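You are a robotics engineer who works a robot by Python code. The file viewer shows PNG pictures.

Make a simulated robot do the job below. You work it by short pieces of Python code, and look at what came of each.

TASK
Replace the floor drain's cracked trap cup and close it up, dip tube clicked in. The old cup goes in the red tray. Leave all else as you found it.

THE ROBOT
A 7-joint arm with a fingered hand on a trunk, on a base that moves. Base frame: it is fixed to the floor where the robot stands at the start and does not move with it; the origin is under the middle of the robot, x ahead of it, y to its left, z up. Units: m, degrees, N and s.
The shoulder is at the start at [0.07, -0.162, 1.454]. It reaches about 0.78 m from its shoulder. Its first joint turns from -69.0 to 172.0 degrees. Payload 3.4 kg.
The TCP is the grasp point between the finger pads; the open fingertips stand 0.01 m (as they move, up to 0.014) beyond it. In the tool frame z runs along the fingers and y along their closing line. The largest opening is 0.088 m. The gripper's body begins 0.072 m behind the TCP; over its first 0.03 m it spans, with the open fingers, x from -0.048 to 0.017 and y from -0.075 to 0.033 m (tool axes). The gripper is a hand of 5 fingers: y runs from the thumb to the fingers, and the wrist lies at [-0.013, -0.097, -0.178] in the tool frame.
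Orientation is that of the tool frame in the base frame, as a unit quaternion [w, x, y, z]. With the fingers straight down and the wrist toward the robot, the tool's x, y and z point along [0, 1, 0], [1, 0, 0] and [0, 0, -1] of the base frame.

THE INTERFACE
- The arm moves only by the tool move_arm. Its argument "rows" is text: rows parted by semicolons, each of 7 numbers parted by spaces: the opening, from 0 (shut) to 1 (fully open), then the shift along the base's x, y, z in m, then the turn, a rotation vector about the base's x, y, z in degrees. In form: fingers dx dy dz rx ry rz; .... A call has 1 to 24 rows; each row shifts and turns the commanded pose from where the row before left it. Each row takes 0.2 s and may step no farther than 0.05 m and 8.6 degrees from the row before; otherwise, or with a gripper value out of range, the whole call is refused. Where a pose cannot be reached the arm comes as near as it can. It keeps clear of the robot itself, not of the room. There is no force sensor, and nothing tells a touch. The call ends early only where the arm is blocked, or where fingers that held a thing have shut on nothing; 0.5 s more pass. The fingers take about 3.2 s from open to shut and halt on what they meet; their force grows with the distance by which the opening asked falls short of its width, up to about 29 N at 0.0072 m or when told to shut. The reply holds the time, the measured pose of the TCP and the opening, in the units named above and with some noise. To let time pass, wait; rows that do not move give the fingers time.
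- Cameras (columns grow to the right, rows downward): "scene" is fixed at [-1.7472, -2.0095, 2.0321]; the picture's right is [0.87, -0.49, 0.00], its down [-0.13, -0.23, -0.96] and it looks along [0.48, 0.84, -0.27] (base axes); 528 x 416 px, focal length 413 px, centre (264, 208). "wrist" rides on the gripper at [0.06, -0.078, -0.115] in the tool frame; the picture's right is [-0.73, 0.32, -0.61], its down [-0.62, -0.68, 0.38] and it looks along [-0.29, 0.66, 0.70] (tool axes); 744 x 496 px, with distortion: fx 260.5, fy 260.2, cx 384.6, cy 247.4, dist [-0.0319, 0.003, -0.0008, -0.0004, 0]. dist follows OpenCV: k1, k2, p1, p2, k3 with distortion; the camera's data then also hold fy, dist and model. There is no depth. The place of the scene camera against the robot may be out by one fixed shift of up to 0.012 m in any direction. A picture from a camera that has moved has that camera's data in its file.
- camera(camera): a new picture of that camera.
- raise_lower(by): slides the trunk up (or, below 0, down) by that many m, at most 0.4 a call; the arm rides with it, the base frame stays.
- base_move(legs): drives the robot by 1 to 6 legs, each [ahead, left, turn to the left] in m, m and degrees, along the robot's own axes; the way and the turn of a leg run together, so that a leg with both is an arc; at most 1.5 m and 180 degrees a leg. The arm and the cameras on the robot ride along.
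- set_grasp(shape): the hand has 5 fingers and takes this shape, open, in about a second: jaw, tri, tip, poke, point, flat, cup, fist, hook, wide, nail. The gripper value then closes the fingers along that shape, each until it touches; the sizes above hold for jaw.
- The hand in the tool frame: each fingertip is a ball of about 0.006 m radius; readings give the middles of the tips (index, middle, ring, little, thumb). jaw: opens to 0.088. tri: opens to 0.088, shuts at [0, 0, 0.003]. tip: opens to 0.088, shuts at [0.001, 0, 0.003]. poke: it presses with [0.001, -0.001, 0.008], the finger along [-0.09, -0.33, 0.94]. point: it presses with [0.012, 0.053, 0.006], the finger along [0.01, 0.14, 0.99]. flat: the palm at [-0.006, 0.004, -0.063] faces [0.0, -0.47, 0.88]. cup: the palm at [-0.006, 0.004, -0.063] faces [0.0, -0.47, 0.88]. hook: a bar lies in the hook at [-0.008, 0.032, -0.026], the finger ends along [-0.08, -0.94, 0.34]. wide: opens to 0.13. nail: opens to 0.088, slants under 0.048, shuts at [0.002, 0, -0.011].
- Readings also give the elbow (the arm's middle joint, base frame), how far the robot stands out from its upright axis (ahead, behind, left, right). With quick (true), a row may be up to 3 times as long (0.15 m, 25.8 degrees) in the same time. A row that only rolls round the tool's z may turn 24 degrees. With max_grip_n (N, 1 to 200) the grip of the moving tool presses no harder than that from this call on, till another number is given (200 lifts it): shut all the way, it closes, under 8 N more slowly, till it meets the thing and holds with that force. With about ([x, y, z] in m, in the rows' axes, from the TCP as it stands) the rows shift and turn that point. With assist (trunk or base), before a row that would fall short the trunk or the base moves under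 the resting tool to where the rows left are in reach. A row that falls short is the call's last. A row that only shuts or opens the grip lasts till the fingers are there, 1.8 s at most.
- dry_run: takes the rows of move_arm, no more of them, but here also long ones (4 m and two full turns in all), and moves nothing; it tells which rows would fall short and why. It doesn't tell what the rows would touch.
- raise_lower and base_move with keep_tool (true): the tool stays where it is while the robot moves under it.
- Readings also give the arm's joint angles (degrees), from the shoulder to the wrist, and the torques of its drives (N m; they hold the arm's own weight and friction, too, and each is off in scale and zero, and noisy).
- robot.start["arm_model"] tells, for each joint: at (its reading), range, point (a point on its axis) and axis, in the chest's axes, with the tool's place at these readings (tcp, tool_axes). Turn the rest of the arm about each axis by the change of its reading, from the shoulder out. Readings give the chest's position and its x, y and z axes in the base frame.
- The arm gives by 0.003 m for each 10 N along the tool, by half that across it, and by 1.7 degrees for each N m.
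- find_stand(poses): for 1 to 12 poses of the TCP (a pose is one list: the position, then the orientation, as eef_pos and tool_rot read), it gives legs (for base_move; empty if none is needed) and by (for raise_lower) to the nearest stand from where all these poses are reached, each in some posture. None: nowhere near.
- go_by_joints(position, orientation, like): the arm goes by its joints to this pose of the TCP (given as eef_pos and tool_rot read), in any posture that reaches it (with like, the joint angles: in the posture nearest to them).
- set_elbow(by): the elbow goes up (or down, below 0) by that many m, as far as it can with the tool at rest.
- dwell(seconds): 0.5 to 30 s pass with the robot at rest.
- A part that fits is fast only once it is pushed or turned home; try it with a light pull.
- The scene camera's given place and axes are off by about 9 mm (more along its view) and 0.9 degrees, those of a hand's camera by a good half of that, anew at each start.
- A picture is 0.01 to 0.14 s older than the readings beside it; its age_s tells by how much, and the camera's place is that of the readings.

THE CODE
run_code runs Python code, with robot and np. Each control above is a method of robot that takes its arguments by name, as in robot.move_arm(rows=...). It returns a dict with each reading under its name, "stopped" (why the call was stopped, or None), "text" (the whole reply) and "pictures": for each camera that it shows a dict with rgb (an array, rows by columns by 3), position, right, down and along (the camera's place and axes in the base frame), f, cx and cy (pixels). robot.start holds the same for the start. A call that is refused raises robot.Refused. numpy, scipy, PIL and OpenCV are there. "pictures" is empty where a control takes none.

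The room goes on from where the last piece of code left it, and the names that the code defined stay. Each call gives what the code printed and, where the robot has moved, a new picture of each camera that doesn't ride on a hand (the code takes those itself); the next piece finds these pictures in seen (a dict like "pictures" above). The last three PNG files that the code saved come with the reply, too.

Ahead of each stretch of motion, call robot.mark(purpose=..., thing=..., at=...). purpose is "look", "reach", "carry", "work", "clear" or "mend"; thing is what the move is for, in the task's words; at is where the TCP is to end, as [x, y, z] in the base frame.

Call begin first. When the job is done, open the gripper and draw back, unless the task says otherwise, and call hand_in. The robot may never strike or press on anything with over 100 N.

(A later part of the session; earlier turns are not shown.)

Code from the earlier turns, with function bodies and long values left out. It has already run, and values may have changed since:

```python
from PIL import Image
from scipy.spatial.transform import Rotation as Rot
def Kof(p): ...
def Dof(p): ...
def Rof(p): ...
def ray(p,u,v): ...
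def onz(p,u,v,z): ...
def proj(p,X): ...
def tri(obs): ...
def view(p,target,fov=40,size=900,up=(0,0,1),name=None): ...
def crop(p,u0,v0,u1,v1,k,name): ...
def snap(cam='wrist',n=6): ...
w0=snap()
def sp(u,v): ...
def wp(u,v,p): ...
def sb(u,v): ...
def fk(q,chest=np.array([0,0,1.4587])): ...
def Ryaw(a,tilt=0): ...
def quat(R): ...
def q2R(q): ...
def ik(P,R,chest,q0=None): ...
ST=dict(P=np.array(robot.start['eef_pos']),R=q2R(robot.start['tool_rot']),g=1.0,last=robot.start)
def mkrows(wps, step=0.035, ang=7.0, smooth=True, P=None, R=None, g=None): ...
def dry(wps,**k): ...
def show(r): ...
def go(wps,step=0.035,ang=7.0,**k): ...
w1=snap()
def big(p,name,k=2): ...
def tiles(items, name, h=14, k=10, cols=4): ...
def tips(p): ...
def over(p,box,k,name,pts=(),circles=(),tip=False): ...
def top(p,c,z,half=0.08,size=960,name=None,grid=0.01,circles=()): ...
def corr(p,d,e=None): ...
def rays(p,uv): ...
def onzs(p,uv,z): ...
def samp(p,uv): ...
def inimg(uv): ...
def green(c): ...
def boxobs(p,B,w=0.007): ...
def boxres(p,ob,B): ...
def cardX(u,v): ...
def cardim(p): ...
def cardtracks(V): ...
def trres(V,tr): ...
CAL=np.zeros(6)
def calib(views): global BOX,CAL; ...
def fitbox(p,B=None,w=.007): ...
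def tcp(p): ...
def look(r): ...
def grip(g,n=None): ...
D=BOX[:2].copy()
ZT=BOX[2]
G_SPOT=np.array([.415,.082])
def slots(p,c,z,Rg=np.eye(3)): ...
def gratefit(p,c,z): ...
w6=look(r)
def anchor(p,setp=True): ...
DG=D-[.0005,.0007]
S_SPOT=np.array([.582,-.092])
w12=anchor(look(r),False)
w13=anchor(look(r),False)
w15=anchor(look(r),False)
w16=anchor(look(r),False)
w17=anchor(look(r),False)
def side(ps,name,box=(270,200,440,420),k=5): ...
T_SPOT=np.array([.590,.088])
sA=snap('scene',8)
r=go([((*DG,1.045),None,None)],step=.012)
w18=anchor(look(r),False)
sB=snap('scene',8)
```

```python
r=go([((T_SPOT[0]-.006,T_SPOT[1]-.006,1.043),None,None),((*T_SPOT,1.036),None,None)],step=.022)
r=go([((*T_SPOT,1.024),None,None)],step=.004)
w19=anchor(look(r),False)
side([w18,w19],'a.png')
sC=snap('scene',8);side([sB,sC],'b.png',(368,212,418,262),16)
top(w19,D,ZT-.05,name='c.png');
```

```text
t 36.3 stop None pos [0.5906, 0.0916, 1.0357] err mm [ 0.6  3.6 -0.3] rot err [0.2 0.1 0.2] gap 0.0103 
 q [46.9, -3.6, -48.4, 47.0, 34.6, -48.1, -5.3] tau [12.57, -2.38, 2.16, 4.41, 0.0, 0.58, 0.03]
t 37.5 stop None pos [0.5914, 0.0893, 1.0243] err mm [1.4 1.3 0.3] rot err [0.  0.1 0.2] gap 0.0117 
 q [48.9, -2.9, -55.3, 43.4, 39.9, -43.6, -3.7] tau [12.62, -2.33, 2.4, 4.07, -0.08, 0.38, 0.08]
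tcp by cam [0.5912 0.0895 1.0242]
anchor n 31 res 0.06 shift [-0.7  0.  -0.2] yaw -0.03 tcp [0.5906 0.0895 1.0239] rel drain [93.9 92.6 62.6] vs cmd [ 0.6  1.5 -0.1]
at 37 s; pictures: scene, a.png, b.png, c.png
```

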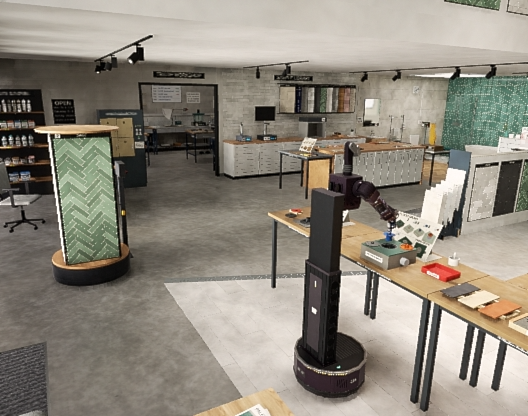

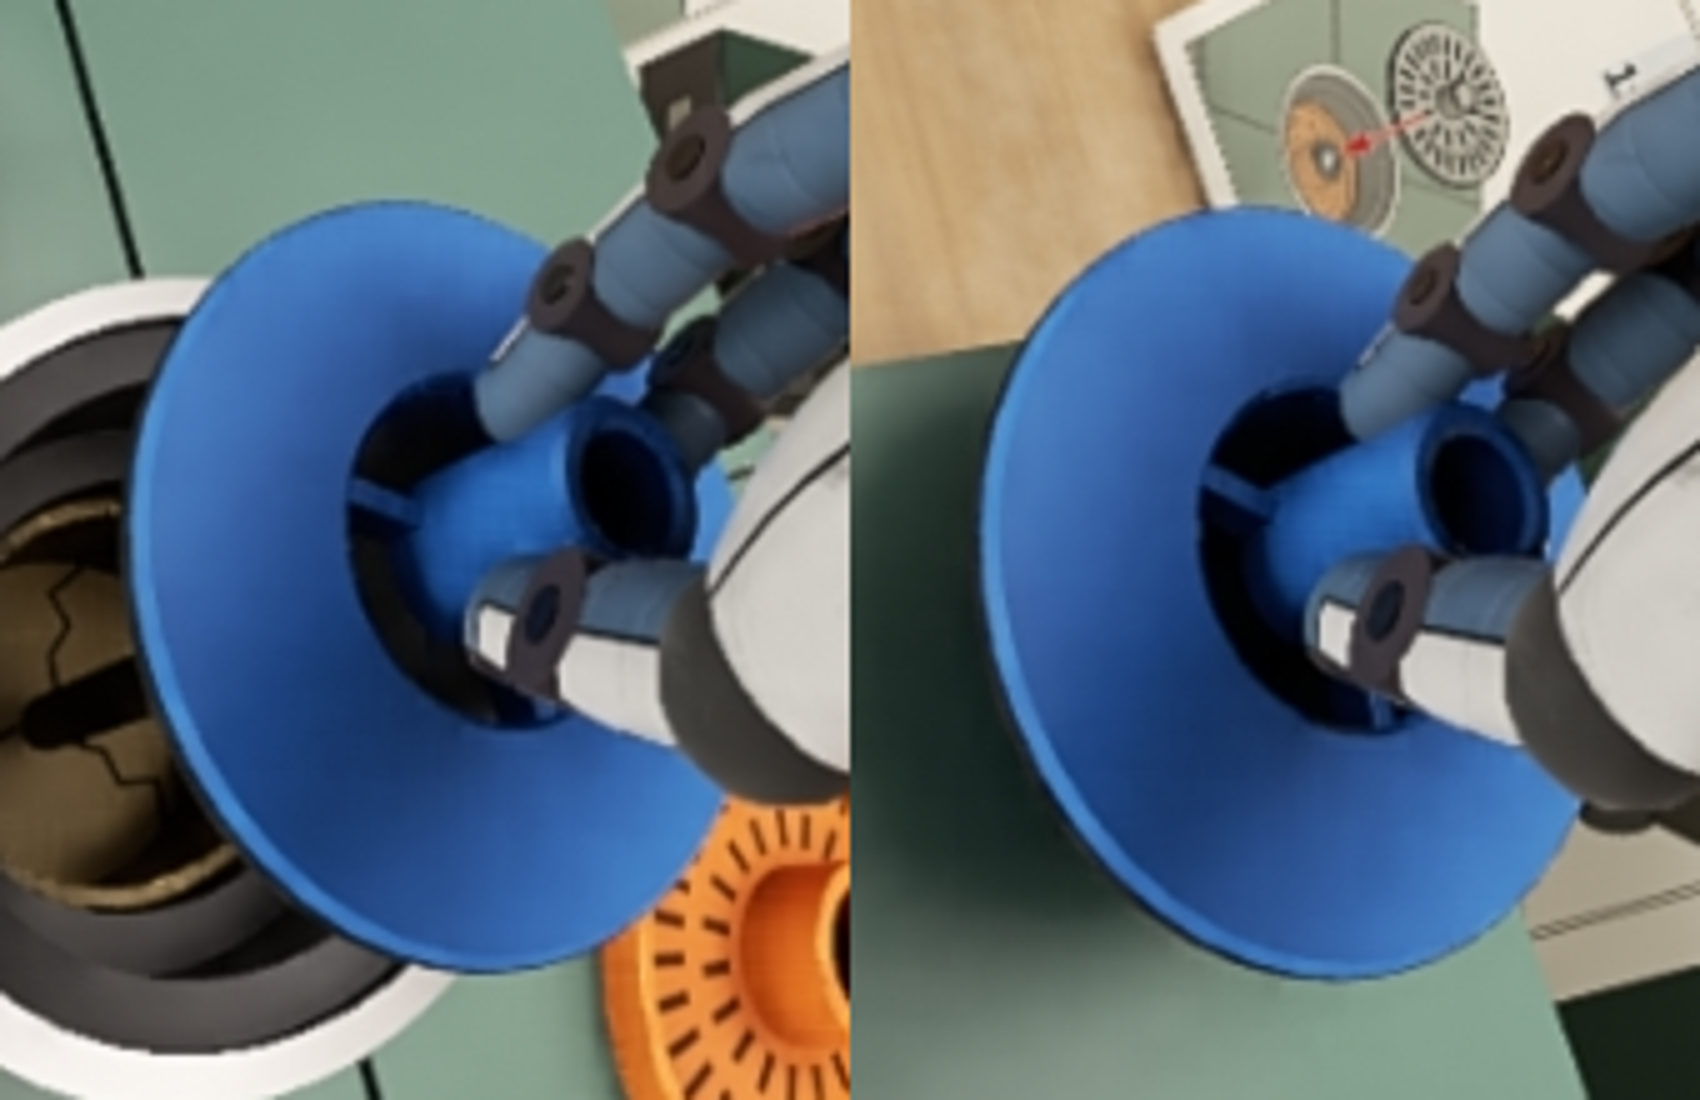

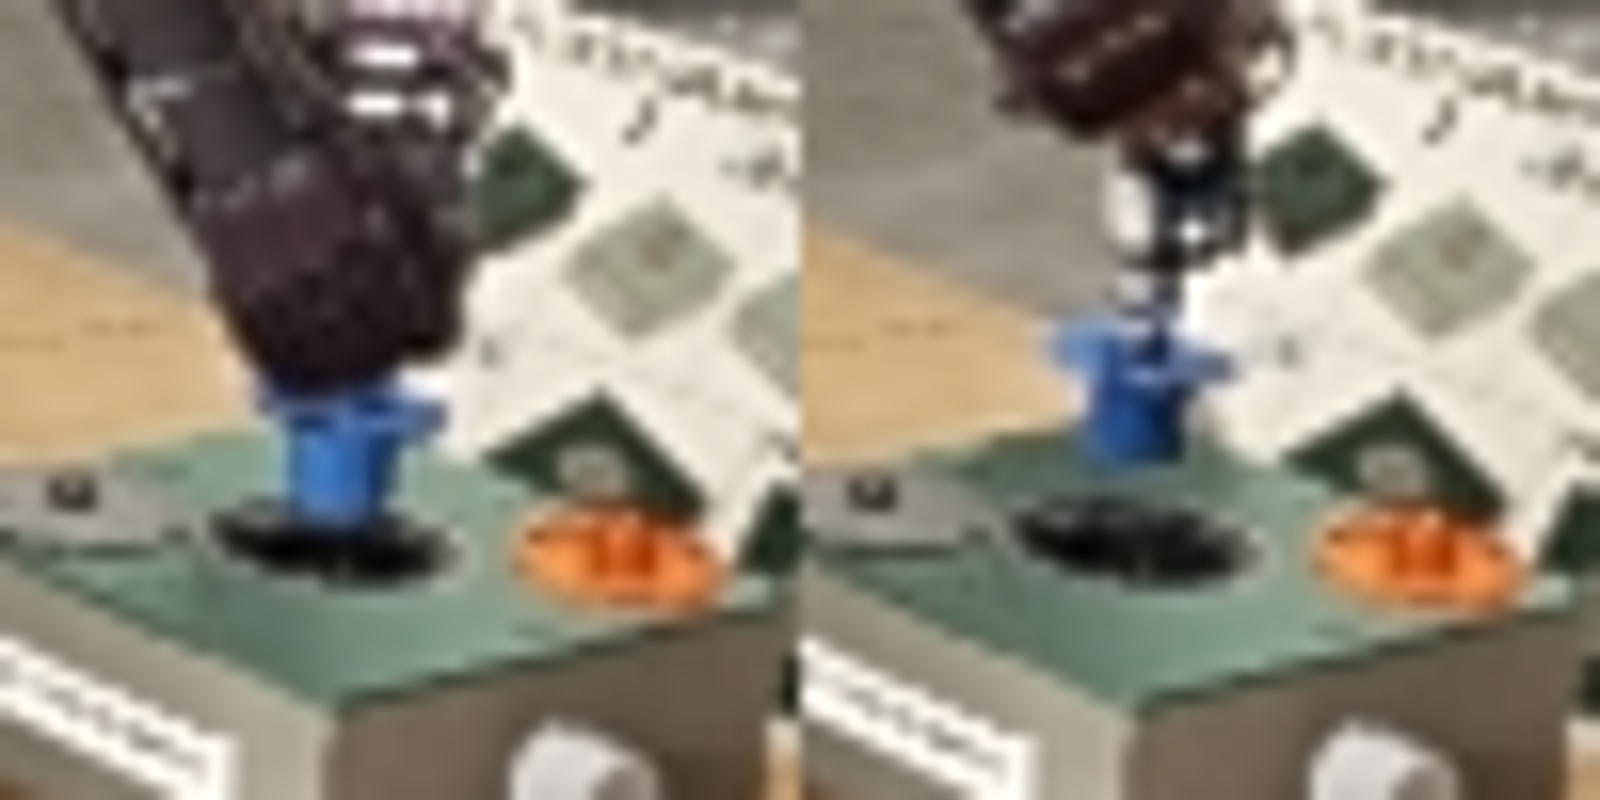

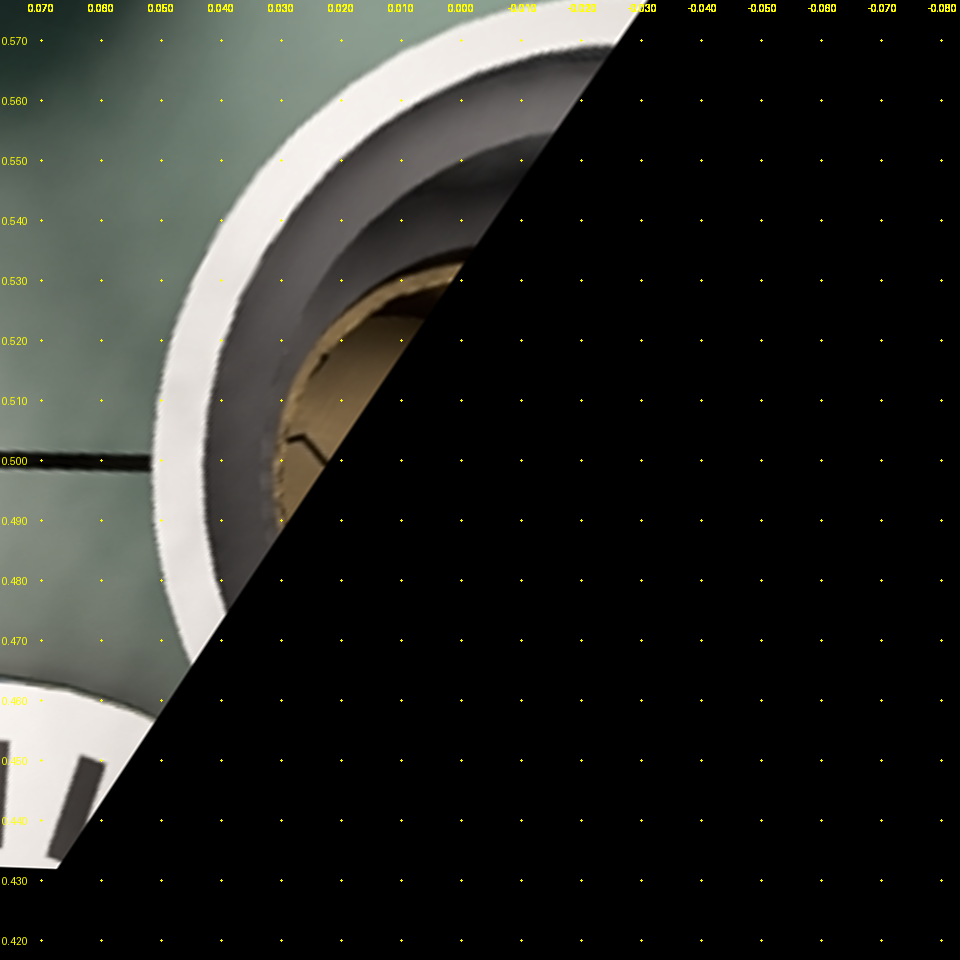

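```python
r=go([((*T_SPOT,1.021),None,None)],step=.003)
w20=anchor(look(r),False)
side([w19,w20],'a.png')
```

```text
t 38.1 stop None pos [0.5904, 0.091, 1.023] err mm [0.4 3.  2. ] rot err [ 0.1 -0.   0.2] gap 0.0122 
 q [49.0, -3.3, -55.2, 42.4, 40.1, -43.0, -4.3] tau [11.66, -2.64, 1.9, 3.18, -0.02, 0.34, 0.02]
tcp by cam [0.5913 0.0899 1.0232]
anchor n 32 res 0.19 shift [-1.  -0.4 -0.5] yaw 0.01 tcp [0.5903 0.0895 1.0227] rel drain [93.6 92.6 61.4] vs cmd [0.3 1.5 1.7]
at 38 s; pictures: scene, a.png
```

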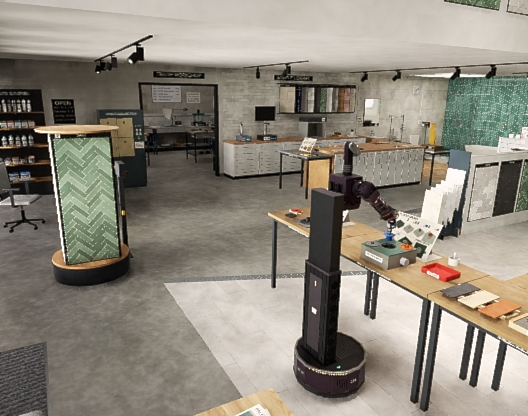

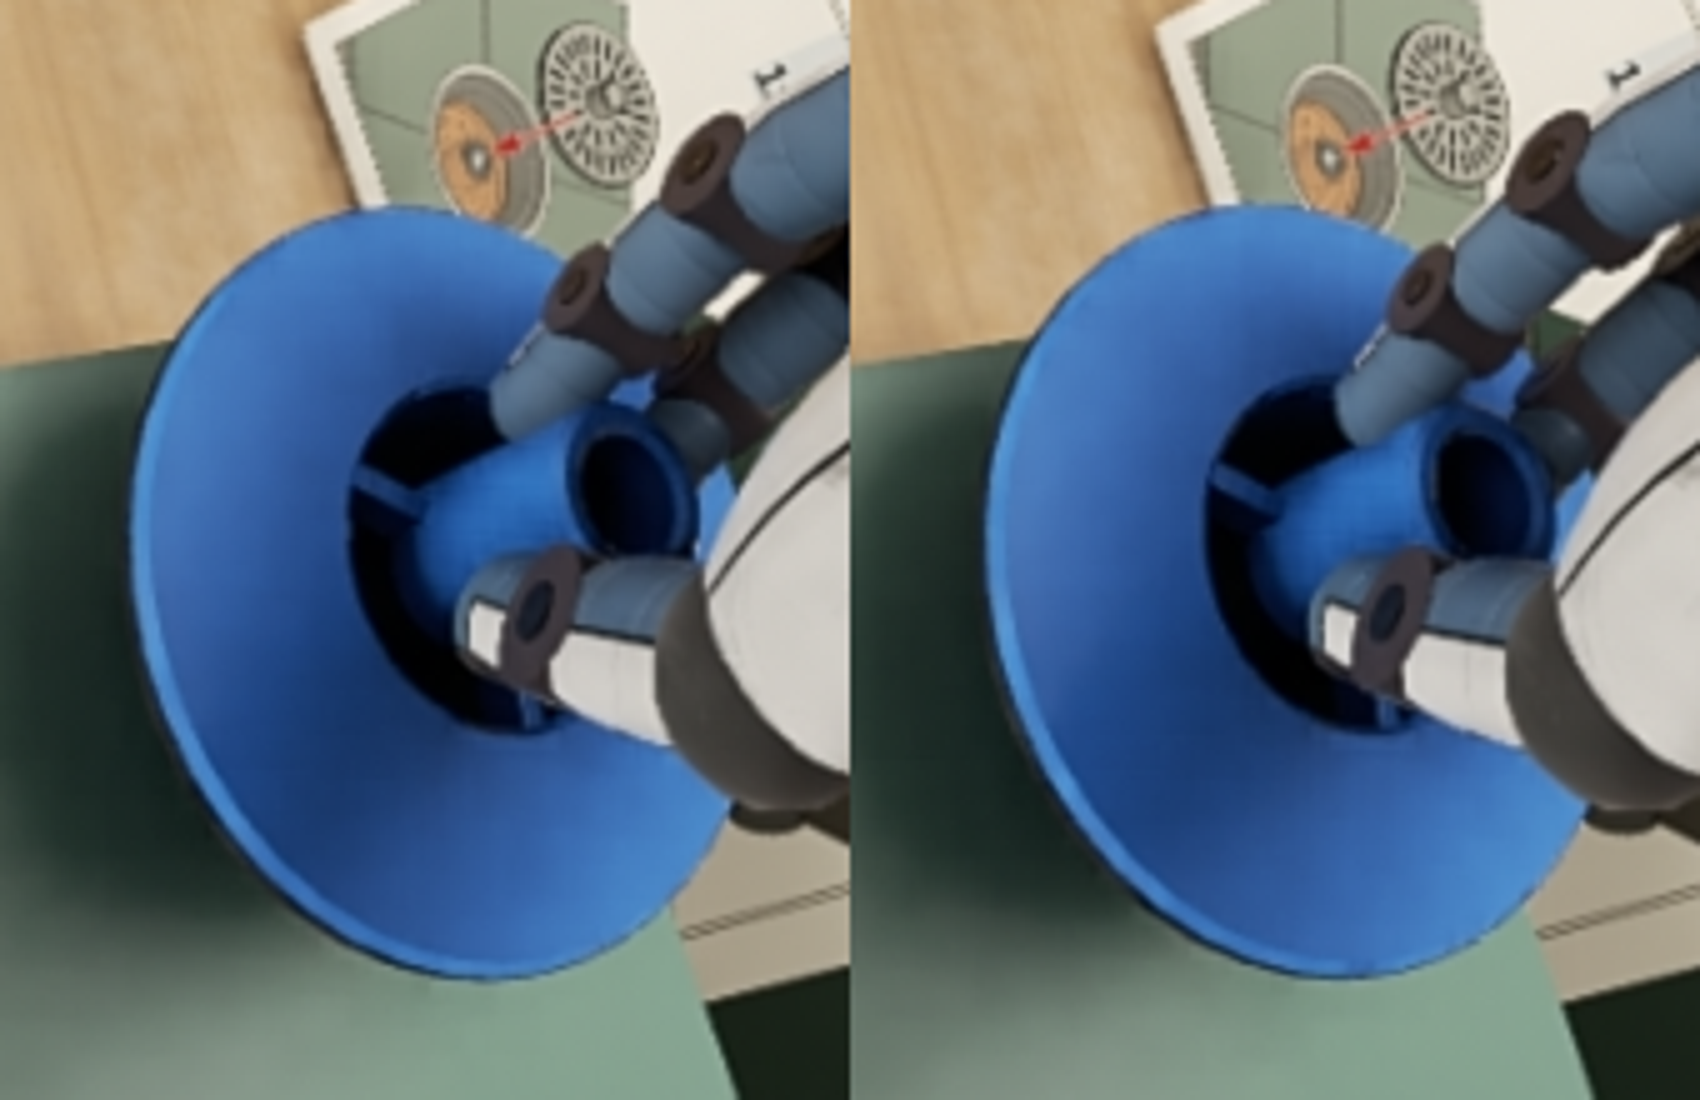

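```python
robot.mark(purpose='clear',thing='dip tube',at=[*T_SPOT,1.05])
r=grip(.42)
r=go([((*T_SPOT,1.05),None,None)],step=.012)
w21=anchor(look(r),False)
robot.mark(purpose='reach',thing='cracked trap cup',at=[*DG,.942])
r=go([((.545,.044,1.048),None,.40),((D[0]+.004,D[1]+.004,1.02),None,.36),((*DG,.99),None,.32),((*DG,.975),None,.32)],step=.025)
w22=anchor(look(r),False)
over(w22,(230,180,470,430),4,'a.png',tip=True,circles=[(*D,ZT-.009,.0036),(*D,ZT-.05,.036)])
top(w21,T_SPOT,ZT+.046,name='b.png');
top(w22,D,ZT-.009,name='c.png',half=.06);
```

```text
t 39.7 stop None pos [0.5916, 0.0878, 1.0211] err mm [ 1.6 -0.2  0.1] rot err [0.2 0.1 0.2] gap 0.0362 
 q [48.9, -3.3, -55.2, 42.2, 40.2, -43.0, -4.5] tau [12.93, -2.61, 2.1, 4.05, -0.01, 0.46, 0.03]
 tips [[0.0078, 0.0236, 0.0037], [-0.008, 0.0242, 0.0041], [0.0, -0.0249, 0.0018]]
t 40.7 stop None pos [0.5899, 0.0889, 1.0507] err mm [-0.1  0.9  0.7] rot err [0.  0.1 0.1] gap 0.0362 
 q [49.2, -0.4, -54.9, 51.4, 38.1, -49.3, 0.1] tau [13.32, -2.17, 2.71, 3.7, 0.07, 0.4, -0.01]
tcp by cam [0.5897 0.0872 1.0496]
anchor n 33 res 0.07 shift [0.6 1.2 0.5] yaw -0.07 tcp [0.5903 0.0883 1.0502] rel drain [93.6 91.4 88.8] vs cmd [0.3 0.3 0.2]
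t 42.8 stop None pos [0.4952, -0.004, 0.9755] err mm [-1.  -0.2  0.5] rot err [0.2 0.2 0.2] gap 0.0264 
 q [31.0, 19.7, -57.1, 78.1, 32.3, -45.7, 7.0] tau [9.16, 0.42, 3.19, 4.17, -0.15, 0.36, 0.08]
tcp by cam [ 0.4955 -0.0035  0.9743]
anchor n 51 res 0.29 shift [-0.3 -0.1 -0.2] yaw 0.02 tcp [ 0.4953 -0.0036  0.9741] rel drain [-1.5 -0.6 12.8] vs cmd [-1.   0.1 -0.9]
at 43 s; pictures: scene, a.png, b.png, c.png
```

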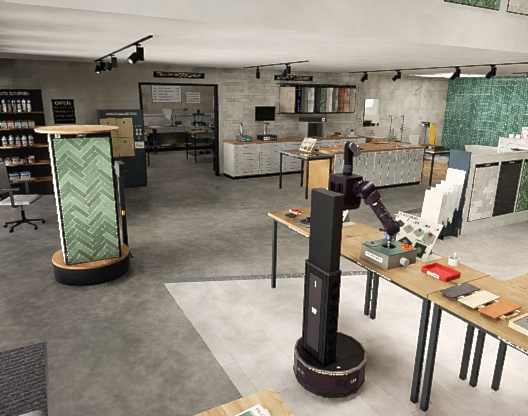

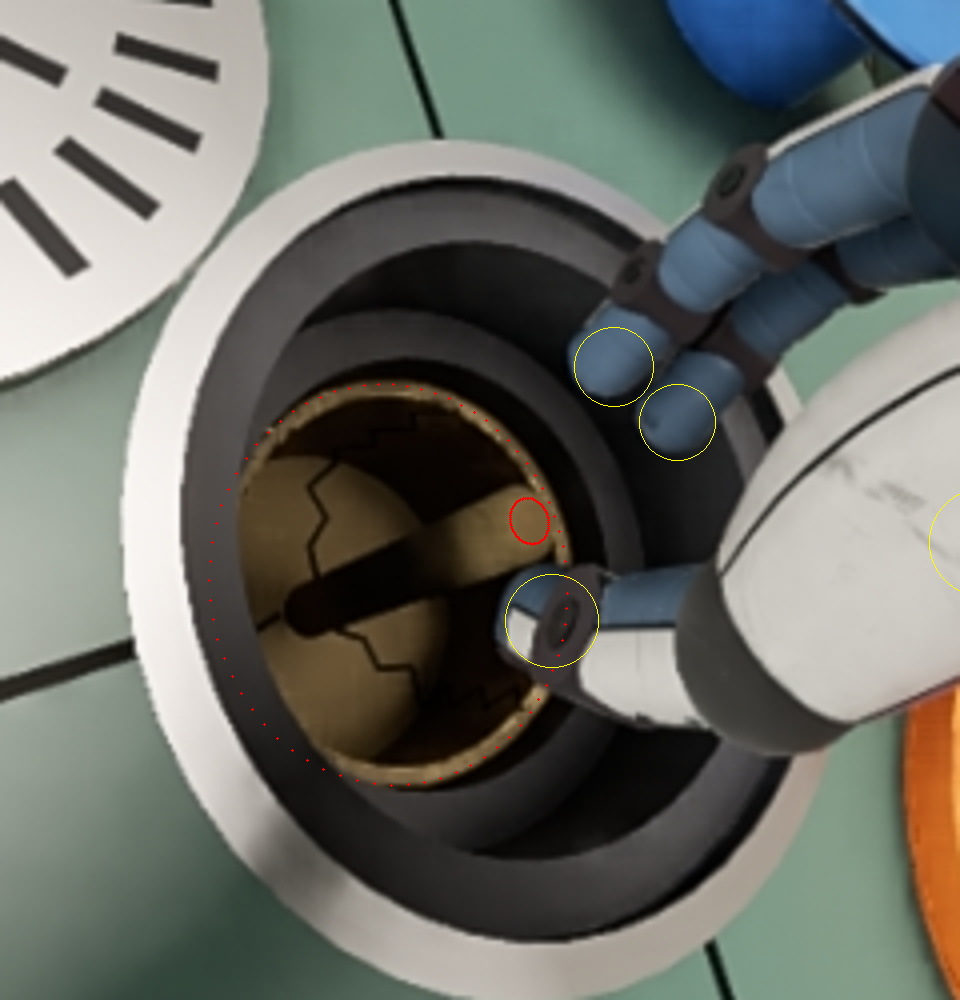

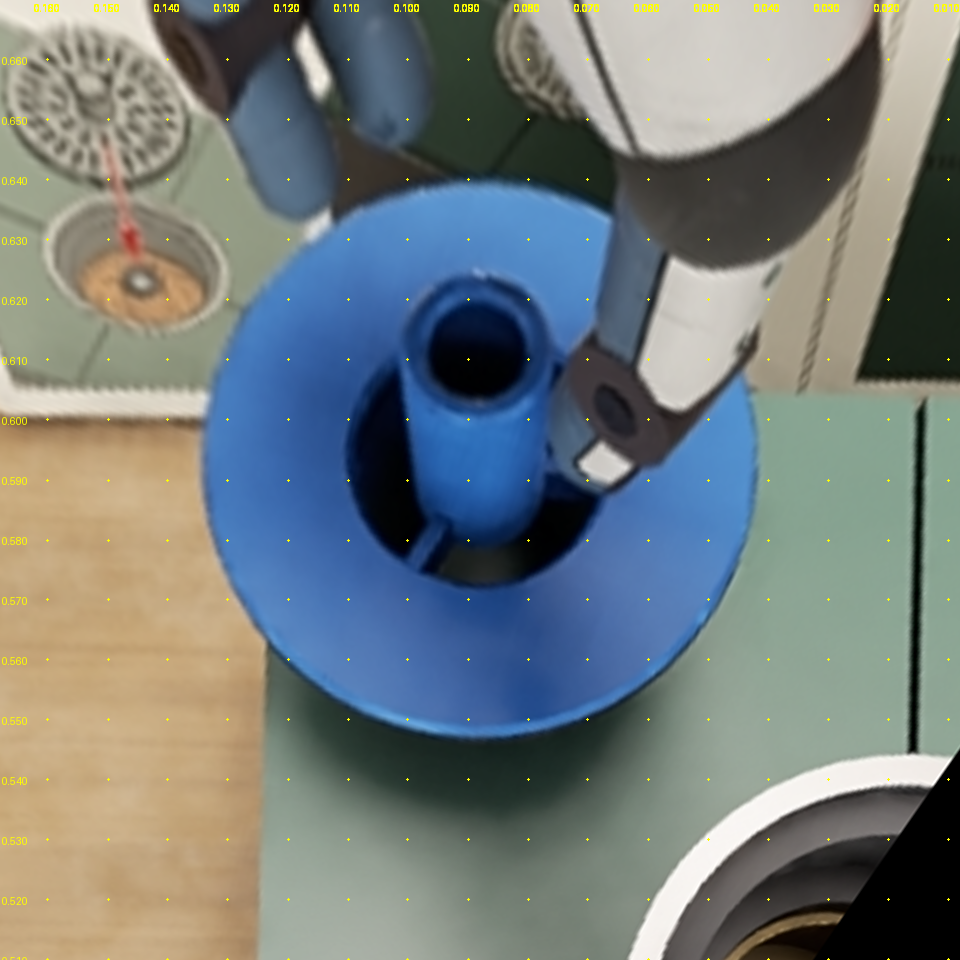

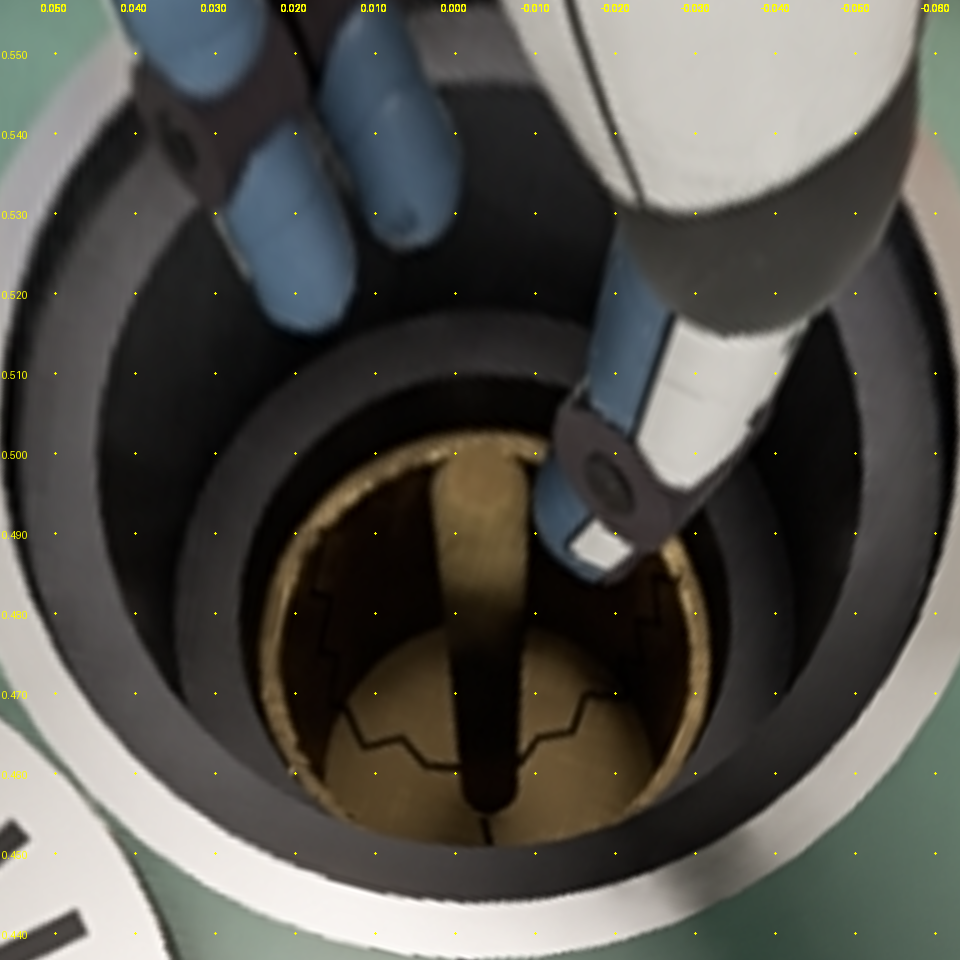

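```python
r=go([((*DG,.9405),None,.28)],step=.01)
r=grip(0,10)
w23=anchor(look(r),False)
over(w23,(230,180,470,430),4,'a.png',tip=True,circles=[(*D,ZT-.009,.0036),(*D,ZT-.05,.036)])
# tray and new cup from earlier pictures
w1c=corr(w1,CAL);w0c=corr(w0,CAL)
print('box foot',tri([(w0c,352.6,246.5),(w1c,191,241),wp(427,585,w6)]))
print('stem top',tri([wp(1133,860,w18),(w18,566,429.8)]) if 0 else '')
a=[top(p,(.85,-.30),.851,half=.1,size=480) for p in (w1c,w12,w18,w13,w21,w22)]
Image.fromarray(np.vstack([np.hstack(a[:3]),np.hstack(a[3:])])).save('b.png')
top(w13,(.7,-.35),.851,half=.25,grid=.025,name='c.png');
```

```text
t 44.1 stop None pos [0.4968, -0.001, 0.9416] err mm [0.6 2.8 1.1] rot err [0.2 0.2 0.2] gap 0.0245 
 q [30.5, 16.8, -58.2, 68.9, 33.4, -39.0, 3.5] tau [9.22, -0.23, 2.81, 4.01, -0.11, 0.5, 0.08]
t 45.9 stop None pos [0.4972, -0.0013, 0.9421] err mm [1.  2.5 1.6] rot err [0.  0.1 0.2] gap 0.0012 
 q [30.6, 16.8, -58.2, 68.9, 33.5, -39.0, 3.5] tau [9.62, 0.11, 2.87, 3.67, -0.08, 0.52, 0.03]
 tips [[0.0073, 0.0047, 0.0024], [-0.0078, 0.0077, 0.0042], [-0.0001, -0.0092, 0.0032]]
tcp by cam [ 0.4964 -0.0016  0.9393]
anchor n 50 res 0.46 shift [ 0.4 -1.2  1.5] yaw -0.0 tcp [ 0.4967 -0.0028  0.9408] rel drain [  0.    0.3 -20.5] vs cmd [0.5 1.  0.3]
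box foot (array([0.36015499, 0.13903484, 0.85208825]), [array([0. , 0.7]), array([ 0.2, -0.5]), array([ 0.4, -0.2])])
stem top
at 46 s; pictures: scene, a.png, b.png, c.png
```

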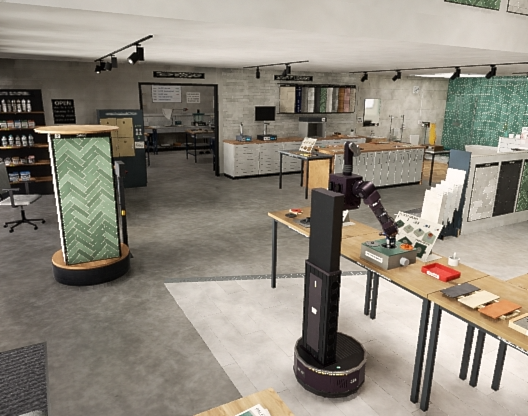

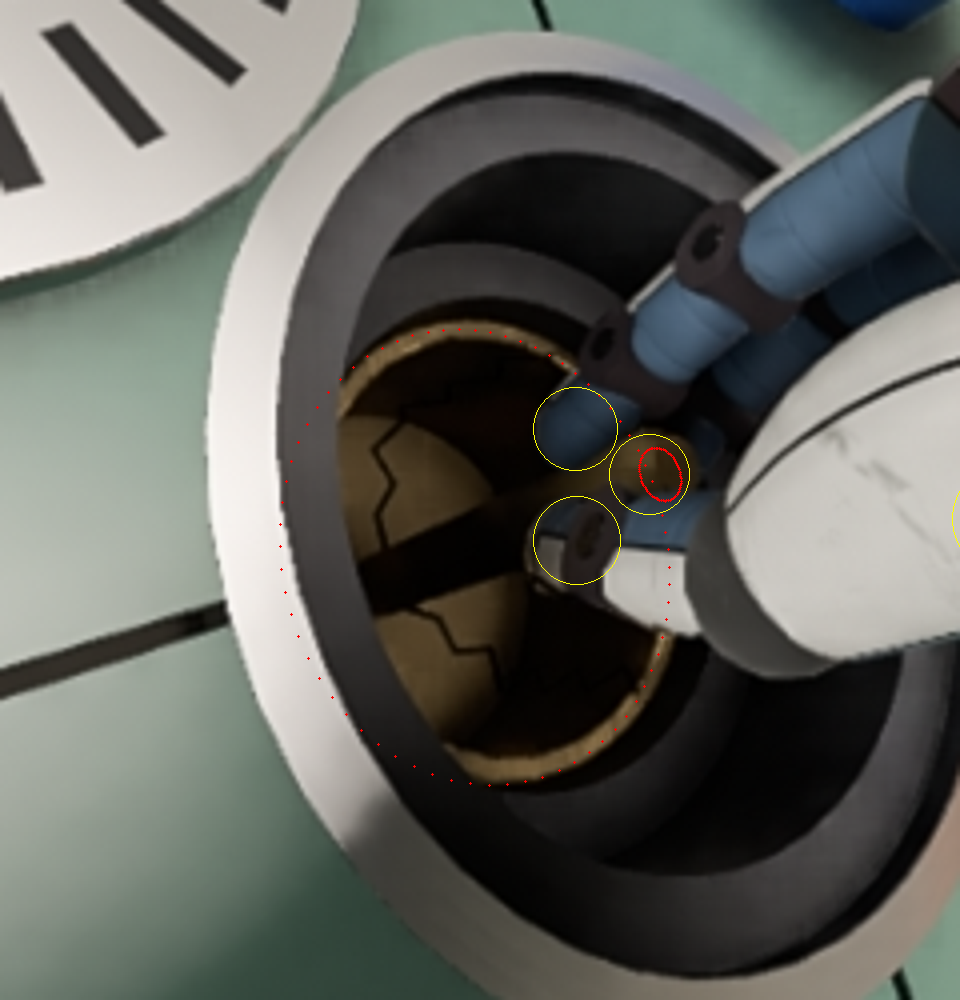

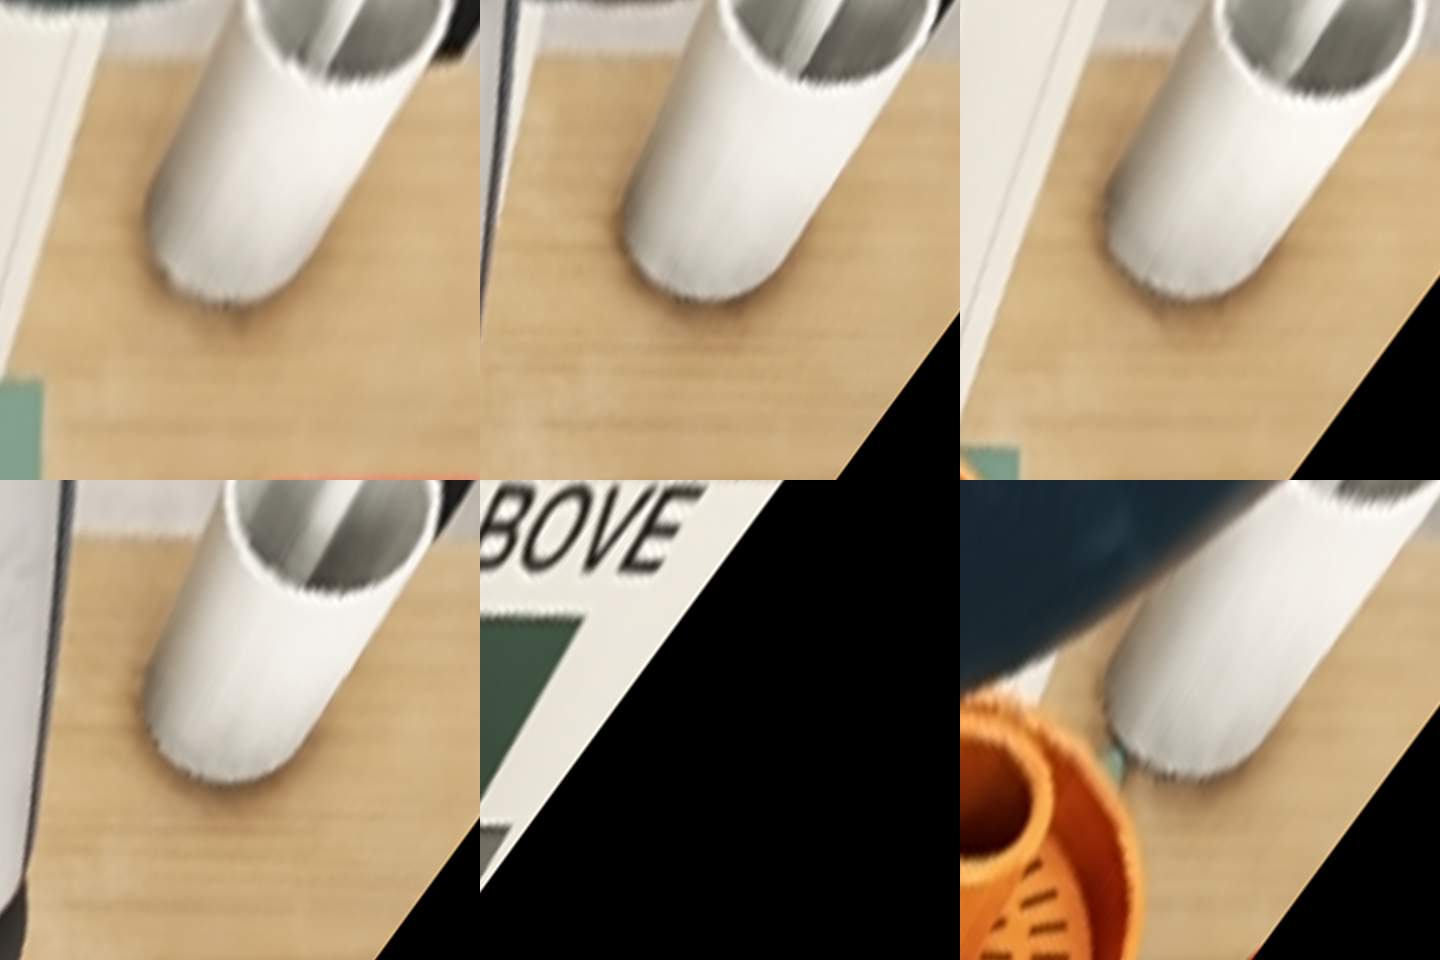

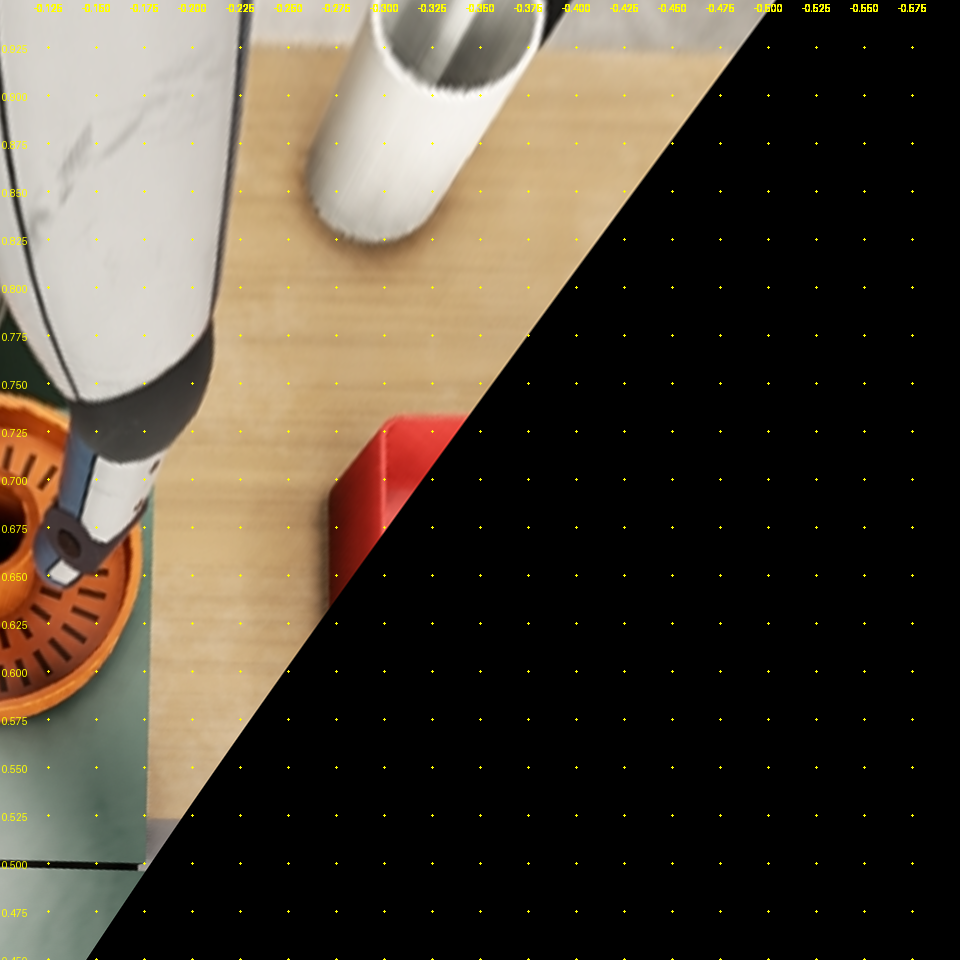

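```python
TRAY=np.array([.622,-.365]);NEW=np.array([.859,-.295]);ZTAB=.8515
robot.mark(purpose='carry',thing='cracked trap cup',at=[*TRAY,.935])
r=go([((*DG,.965),None,None)],step=.008)
w24=anchor(look(r),False)
side([w23,w24],'a.png')
poses=[((*DG,1.06),50),((*DG,.94),50),((*TRAY,.935),0),((*NEW,.93),0),((*NEW,1.0),0),((*G_SPOT,.98),65),((*T_SPOT,1.05),50),((*S_SPOT,.98),45)]
print(robot.find_stand(poses=[list(P)+quat(Ryaw(y)) for P,y in poses])['text'])
def ikb(P,yaw,b,q0=None):
    Rz=Rot.from_euler('z',-b[2],degrees=True).as_matrix()
    return ik(Rz@(np.array(P)-[b[0],b[1],0]),Rz@Ryaw(yaw),np.array([0,0,b[3]]),q0)
for b in [(.17,-.12,15,1.38),(.2,-.14,0,1.38),(.16,-.16,25,1.38),(.2,-.14,15,1.4587)]:
    print(b)
    for P,y in poses: print('  ',np.round(P,3),y,*ikb(P,y,b))
```

```text
t 47.1 stop None pos [0.4959, -0.0015, 0.9647] err mm [-0.3  2.3 -0.3] rot err [0.  0.1 0.2] gap 0.001 
 q [30.7, 18.8, -57.1, 75.5, 32.4, -44.0, 6.0] tau [10.32, 0.47, 3.2, 4.09, 0.03, 0.47, 0.04]
tcp by cam [ 0.4966 -0.0019  0.9652]
anchor n 51 res 0.27 shift [-0.2 -0.8 -0.4] yaw -0.01 tcp [ 0.4964 -0.0027  0.9648] rel drain [-0.4  0.4  3.5] vs cmd [ 0.1  1.1 -0.2]
legs: [[0.225, -0.15, 0.0]]
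by: -0.3
(0.17, -0.12, 15, 1.38)
   [ 0.496 -0.004  1.06 ] 50 [  71.   30. -106.  135.   24.  -76.   80.] 0.0
   [ 0.496 -0.004  0.94 ] 50 [  4.  19. -48. 117.   5. -69.  18.] 0.0
   [ 0.622 -0.365  0.935] 0 [-20.  43.   2. 109.  22. -53.  34.] 0.0
   [ 0.859 -0.295  0.93 ] 0 [ 40.  23. -12.  41.  21. -44.   7.] 0.0
   [ 0.859 -0.295  1.   ] 0 [ 38.  28. -13.  60.  22. -59.  13.] 0.0
   [0.415 0.082 0.98 ] 65 [ -6.  -4. -46. 118.  -3. -79.  -7.] 0.0
   [0.59  0.088 1.05 ] 50 [ 49.  16. -70. 104.  28. -76.  42.] 0.0
   [ 0.582 -0.092  0.98 ] 45 [ 11.  35. -38. 120.  23. -68.  19.] 0.0
(0.2, -0.14, 0, 1.38)
   [ 0.496 -0.004  1.06 ] 50 [  81.    5. -115.  127.   28.  -71.   89.] 0.0
   [ 0.496 -0.004  0.94 ] 50 [  3.   4. -55. 109.   0. -71.   7.] 0.0
   [ 0.622 -0.365  0.935] 0 [ -3.  37. -18. 110.  16. -60.  31.] 0.0
   [ 0.859 -0.295  0.93 ] 0 [ 46.   7. -23.  36.  15. -43.  11.] 0.0
   [ 0.859 -0.295  1.   ] 0 [ 44.  10. -21.  56.  14. -60.  13.] 0.0
   [0.415 0.082 0.98 ] 65 [ -7. -11. -60. 109.  -7. -77. -10.] 0.0
   [0.59  0.088 1.05 ] 50 [ 63.  -3. -92.  94.  34. -67.  53.] 0.0
   [ 0.582 -0.092  0.98 ] 45 [ 26.  24. -62. 115.  20. -69.  24.] 0.0
(0.16, -0.16, 25, 1.38)
   [ 0.496 -0.004  1.06 ] 50 [  77.   32. -111.  134.   24.  -76.   90.] 0.0
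   [ 0.496 -0.004  0.94 ] 50 [  5.  20. -46. 116.   2. -70.  27.] 0.0
   [ 0.622 -0.365  0.935] 0 [-30.  44.   8. 113.  16. -53.  46.] 0.0
   [ 0.859 -0.295  0.93 ] 0 [ 32.  30.  -8.  49.  21. -47.  15.] 0.0
   [ 0.859 -0.295  1.   ] 0 [ 31.  33.  -5.  65.  21. -62.  17.] 0.0
   [0.415 0.082 0.98 ] 65 [ -6.  -8. -38. 115.  -7. -78.  -6.] 0.0
   [0.59  0.088 1.05 ] 50 [ 49.  20. -67. 103.  27. -76.  45.] 0.0
   [ 0.582 -0.092  0.98 ] 45 [ 11.  40. -39. 121.  20. -67.  31.] 0.0
(0.2, -0.14, 15, 1.4587)
   [ 0.496 -0.004  1.06 ] 50 [-11.  -1. -34. 125.  -5. -79.  -5.] 0.0
   [ 0.496 -0.004  0.94 ] 50 [ -1.  14. -51. 101.  -4. -54.  21.] 0.0
   [ 0.622 -0.365  0.935] 0 [-17.  47. -18.  99.   5. -40.  57.] 0.0
   [ 0.859 -0.295  0.93 ] 0 [ 41.  18. -17.  22.  24. -26.   6.] 0.0
   [ 0.859 -0.295  1.   ] 0 [ 31.  24. -14.  56.  18. -49.  16.] 0.0
   [0.415 0.082 0.98 ] 65 [ -2.   2. -58. 102.  -6. -62.   9.] 0.0
   [0.59  0.088 1.05 ] 50 [ 28.   6. -58.  95.  11. -71.  27.] 0.0
   [ 0.582 -0.092  0.98 ] 45 [  4.  28. -42. 109.  12. -56.  19.] 0.0
at 47 s; pictures: scene, a.png
```

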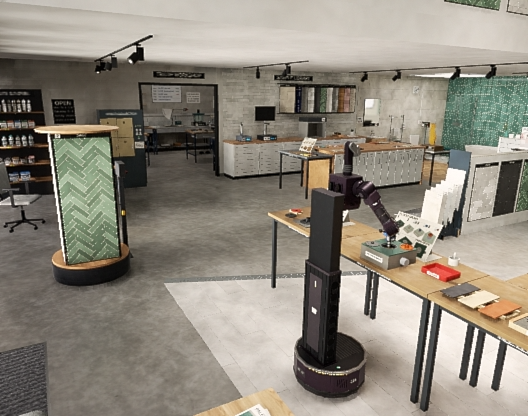

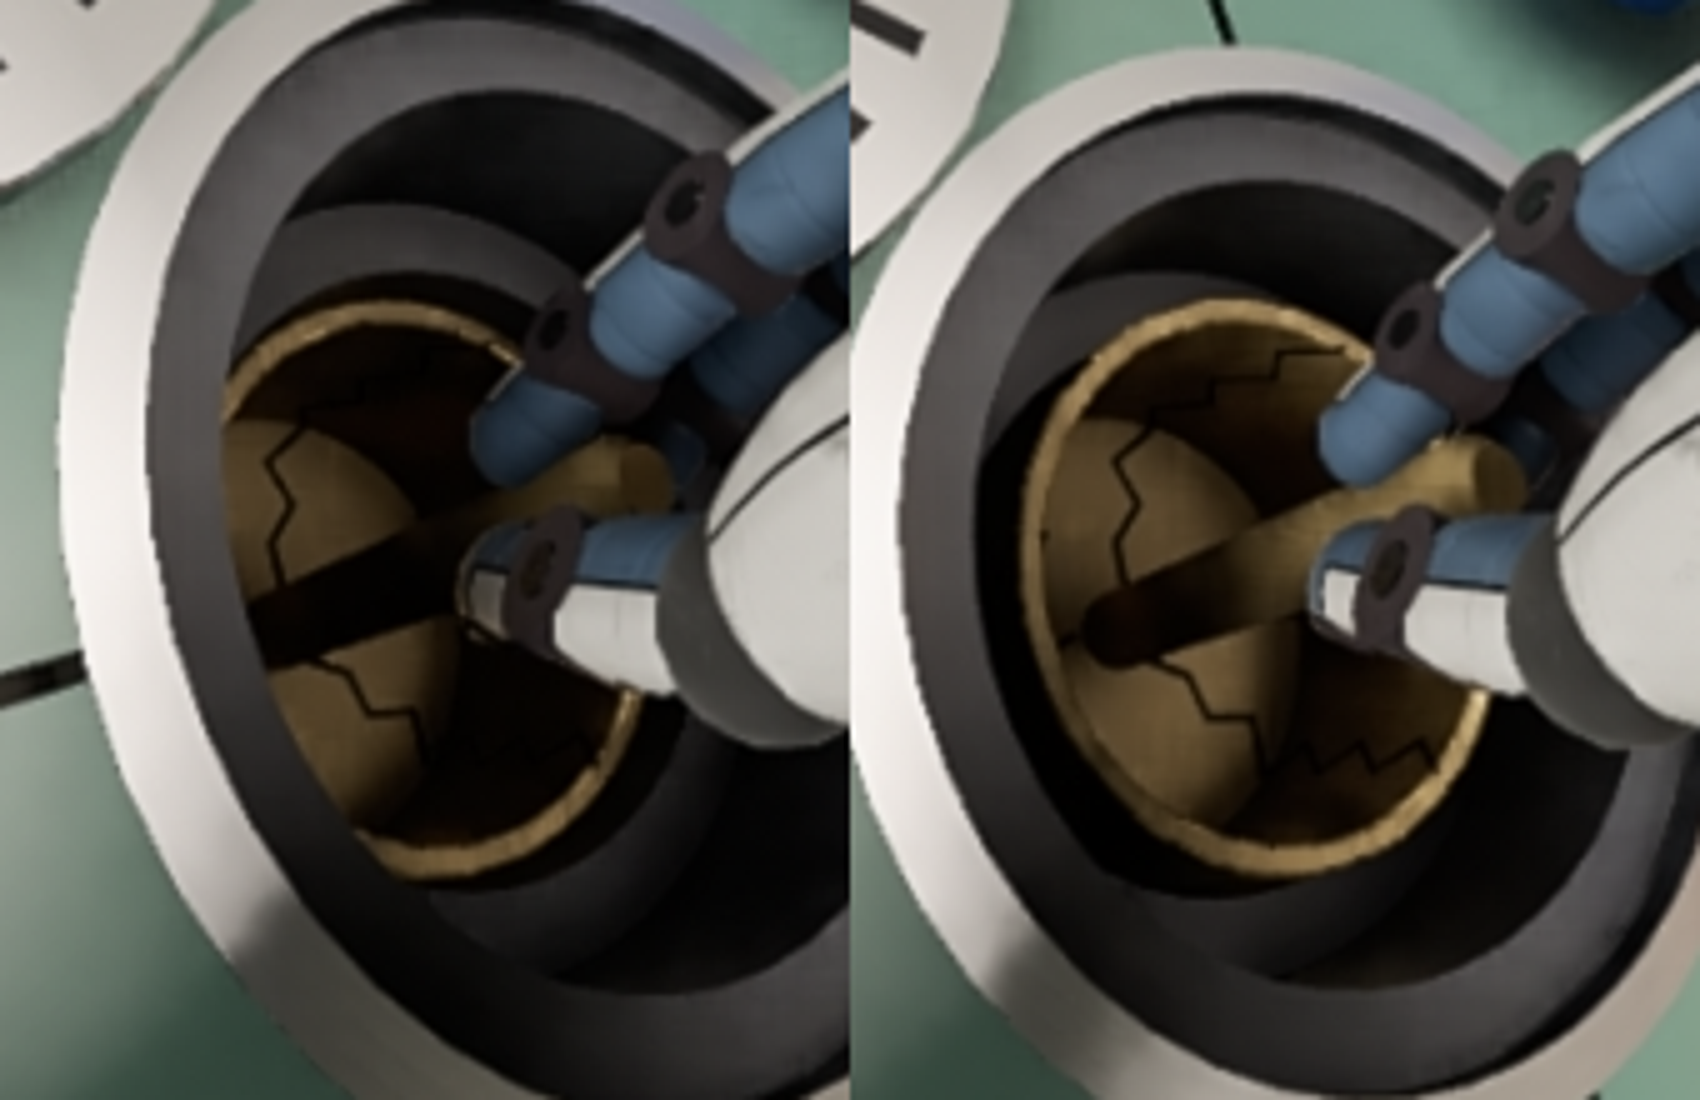

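```python
path=[((*DG,1.055),None,None),((.496,-.025,1.064),Ryaw(36),None),((.515,-.19,1.06),Ryaw(6),None),((.59,-.32,1.0),Ryaw(-15),None)]
t=dry(path+[((.605,-.335,.932),None,None)],step=.03,ang=6)
if 'every row' in t:
    r=go(path[:1],step=.016)
    r=go(path[1:],step=.028,ang=6)
    w25=look(r);big(w25,'a.png');top(w25,(.62,-.36),.855,half=.15,grid=.02,name='b.png')
```

```text
18 would fall short: row 18 (row 18: the arm is stretched; short by 0.009 m and 0.0 degrees; the last pose is in reach with the trunk moved by -0.1 m; with assist the robot looks for a place from which the rows are in reach)
at 47 s; pictures: scene
```

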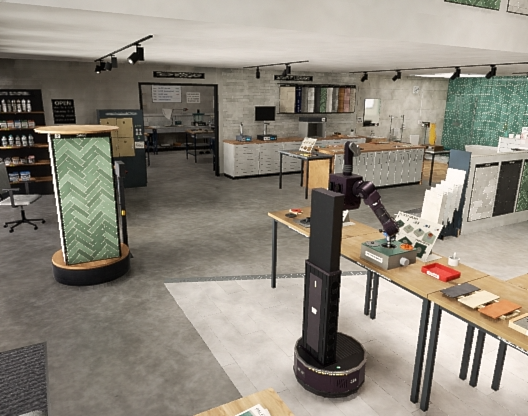

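```python
TRAY=np.array([.612,-.340])
robot.mark(purpose='carry',thing='cracked trap cup',at=[*TRAY,.935])
path=[((*DG,1.055),None,None),((.496,-.025,1.064),Ryaw(36),None),((.515,-.19,1.06),Ryaw(6),None),((*TRAY,1.015),Ryaw(-15),None)]
t=dry(path,step=.03,ang=6)
if 'every row' in t:
    r=go(path[:1],step=.016)
    if not r['stopped']: r=go(path[1:],step=.028,ang=6)
    w25=look(r);big(w25,'a.png');top(w25,(.62,-.36),.855,half=.15,grid=.02,name='b.png')
```

```text
16 every row is in reach
t 48.7 stop None pos [0.496, -0.0015, 1.0547] err mm [-0.2  2.3 -0.3] rot err [0.  0.1 0.2] gap 0.0025 
 q [35.1, 24.0, -55.5, 93.5, 34.0, -59.3, 13.0] tau [10.62, 0.71, 3.93, 4.0, -0.04, 0.43, 0.03]
t 52.1 stop None pos [0.6126, -0.338, 1.0145] err mm [ 0.6  2.  -0.5] rot err [0.3 0.1 0.3] gap 0.0028 
 q [40.3, 31.6, -34.9, 48.8, 31.7, -43.5, 23.1] tau [11.68, 4.76, 2.6, 3.4, -0.24, 0.57, 0.09]
tcp by cam [ 0.6131 -0.3392  1.0136]
at 52 s; pictures: scene, a.png, b.png
```

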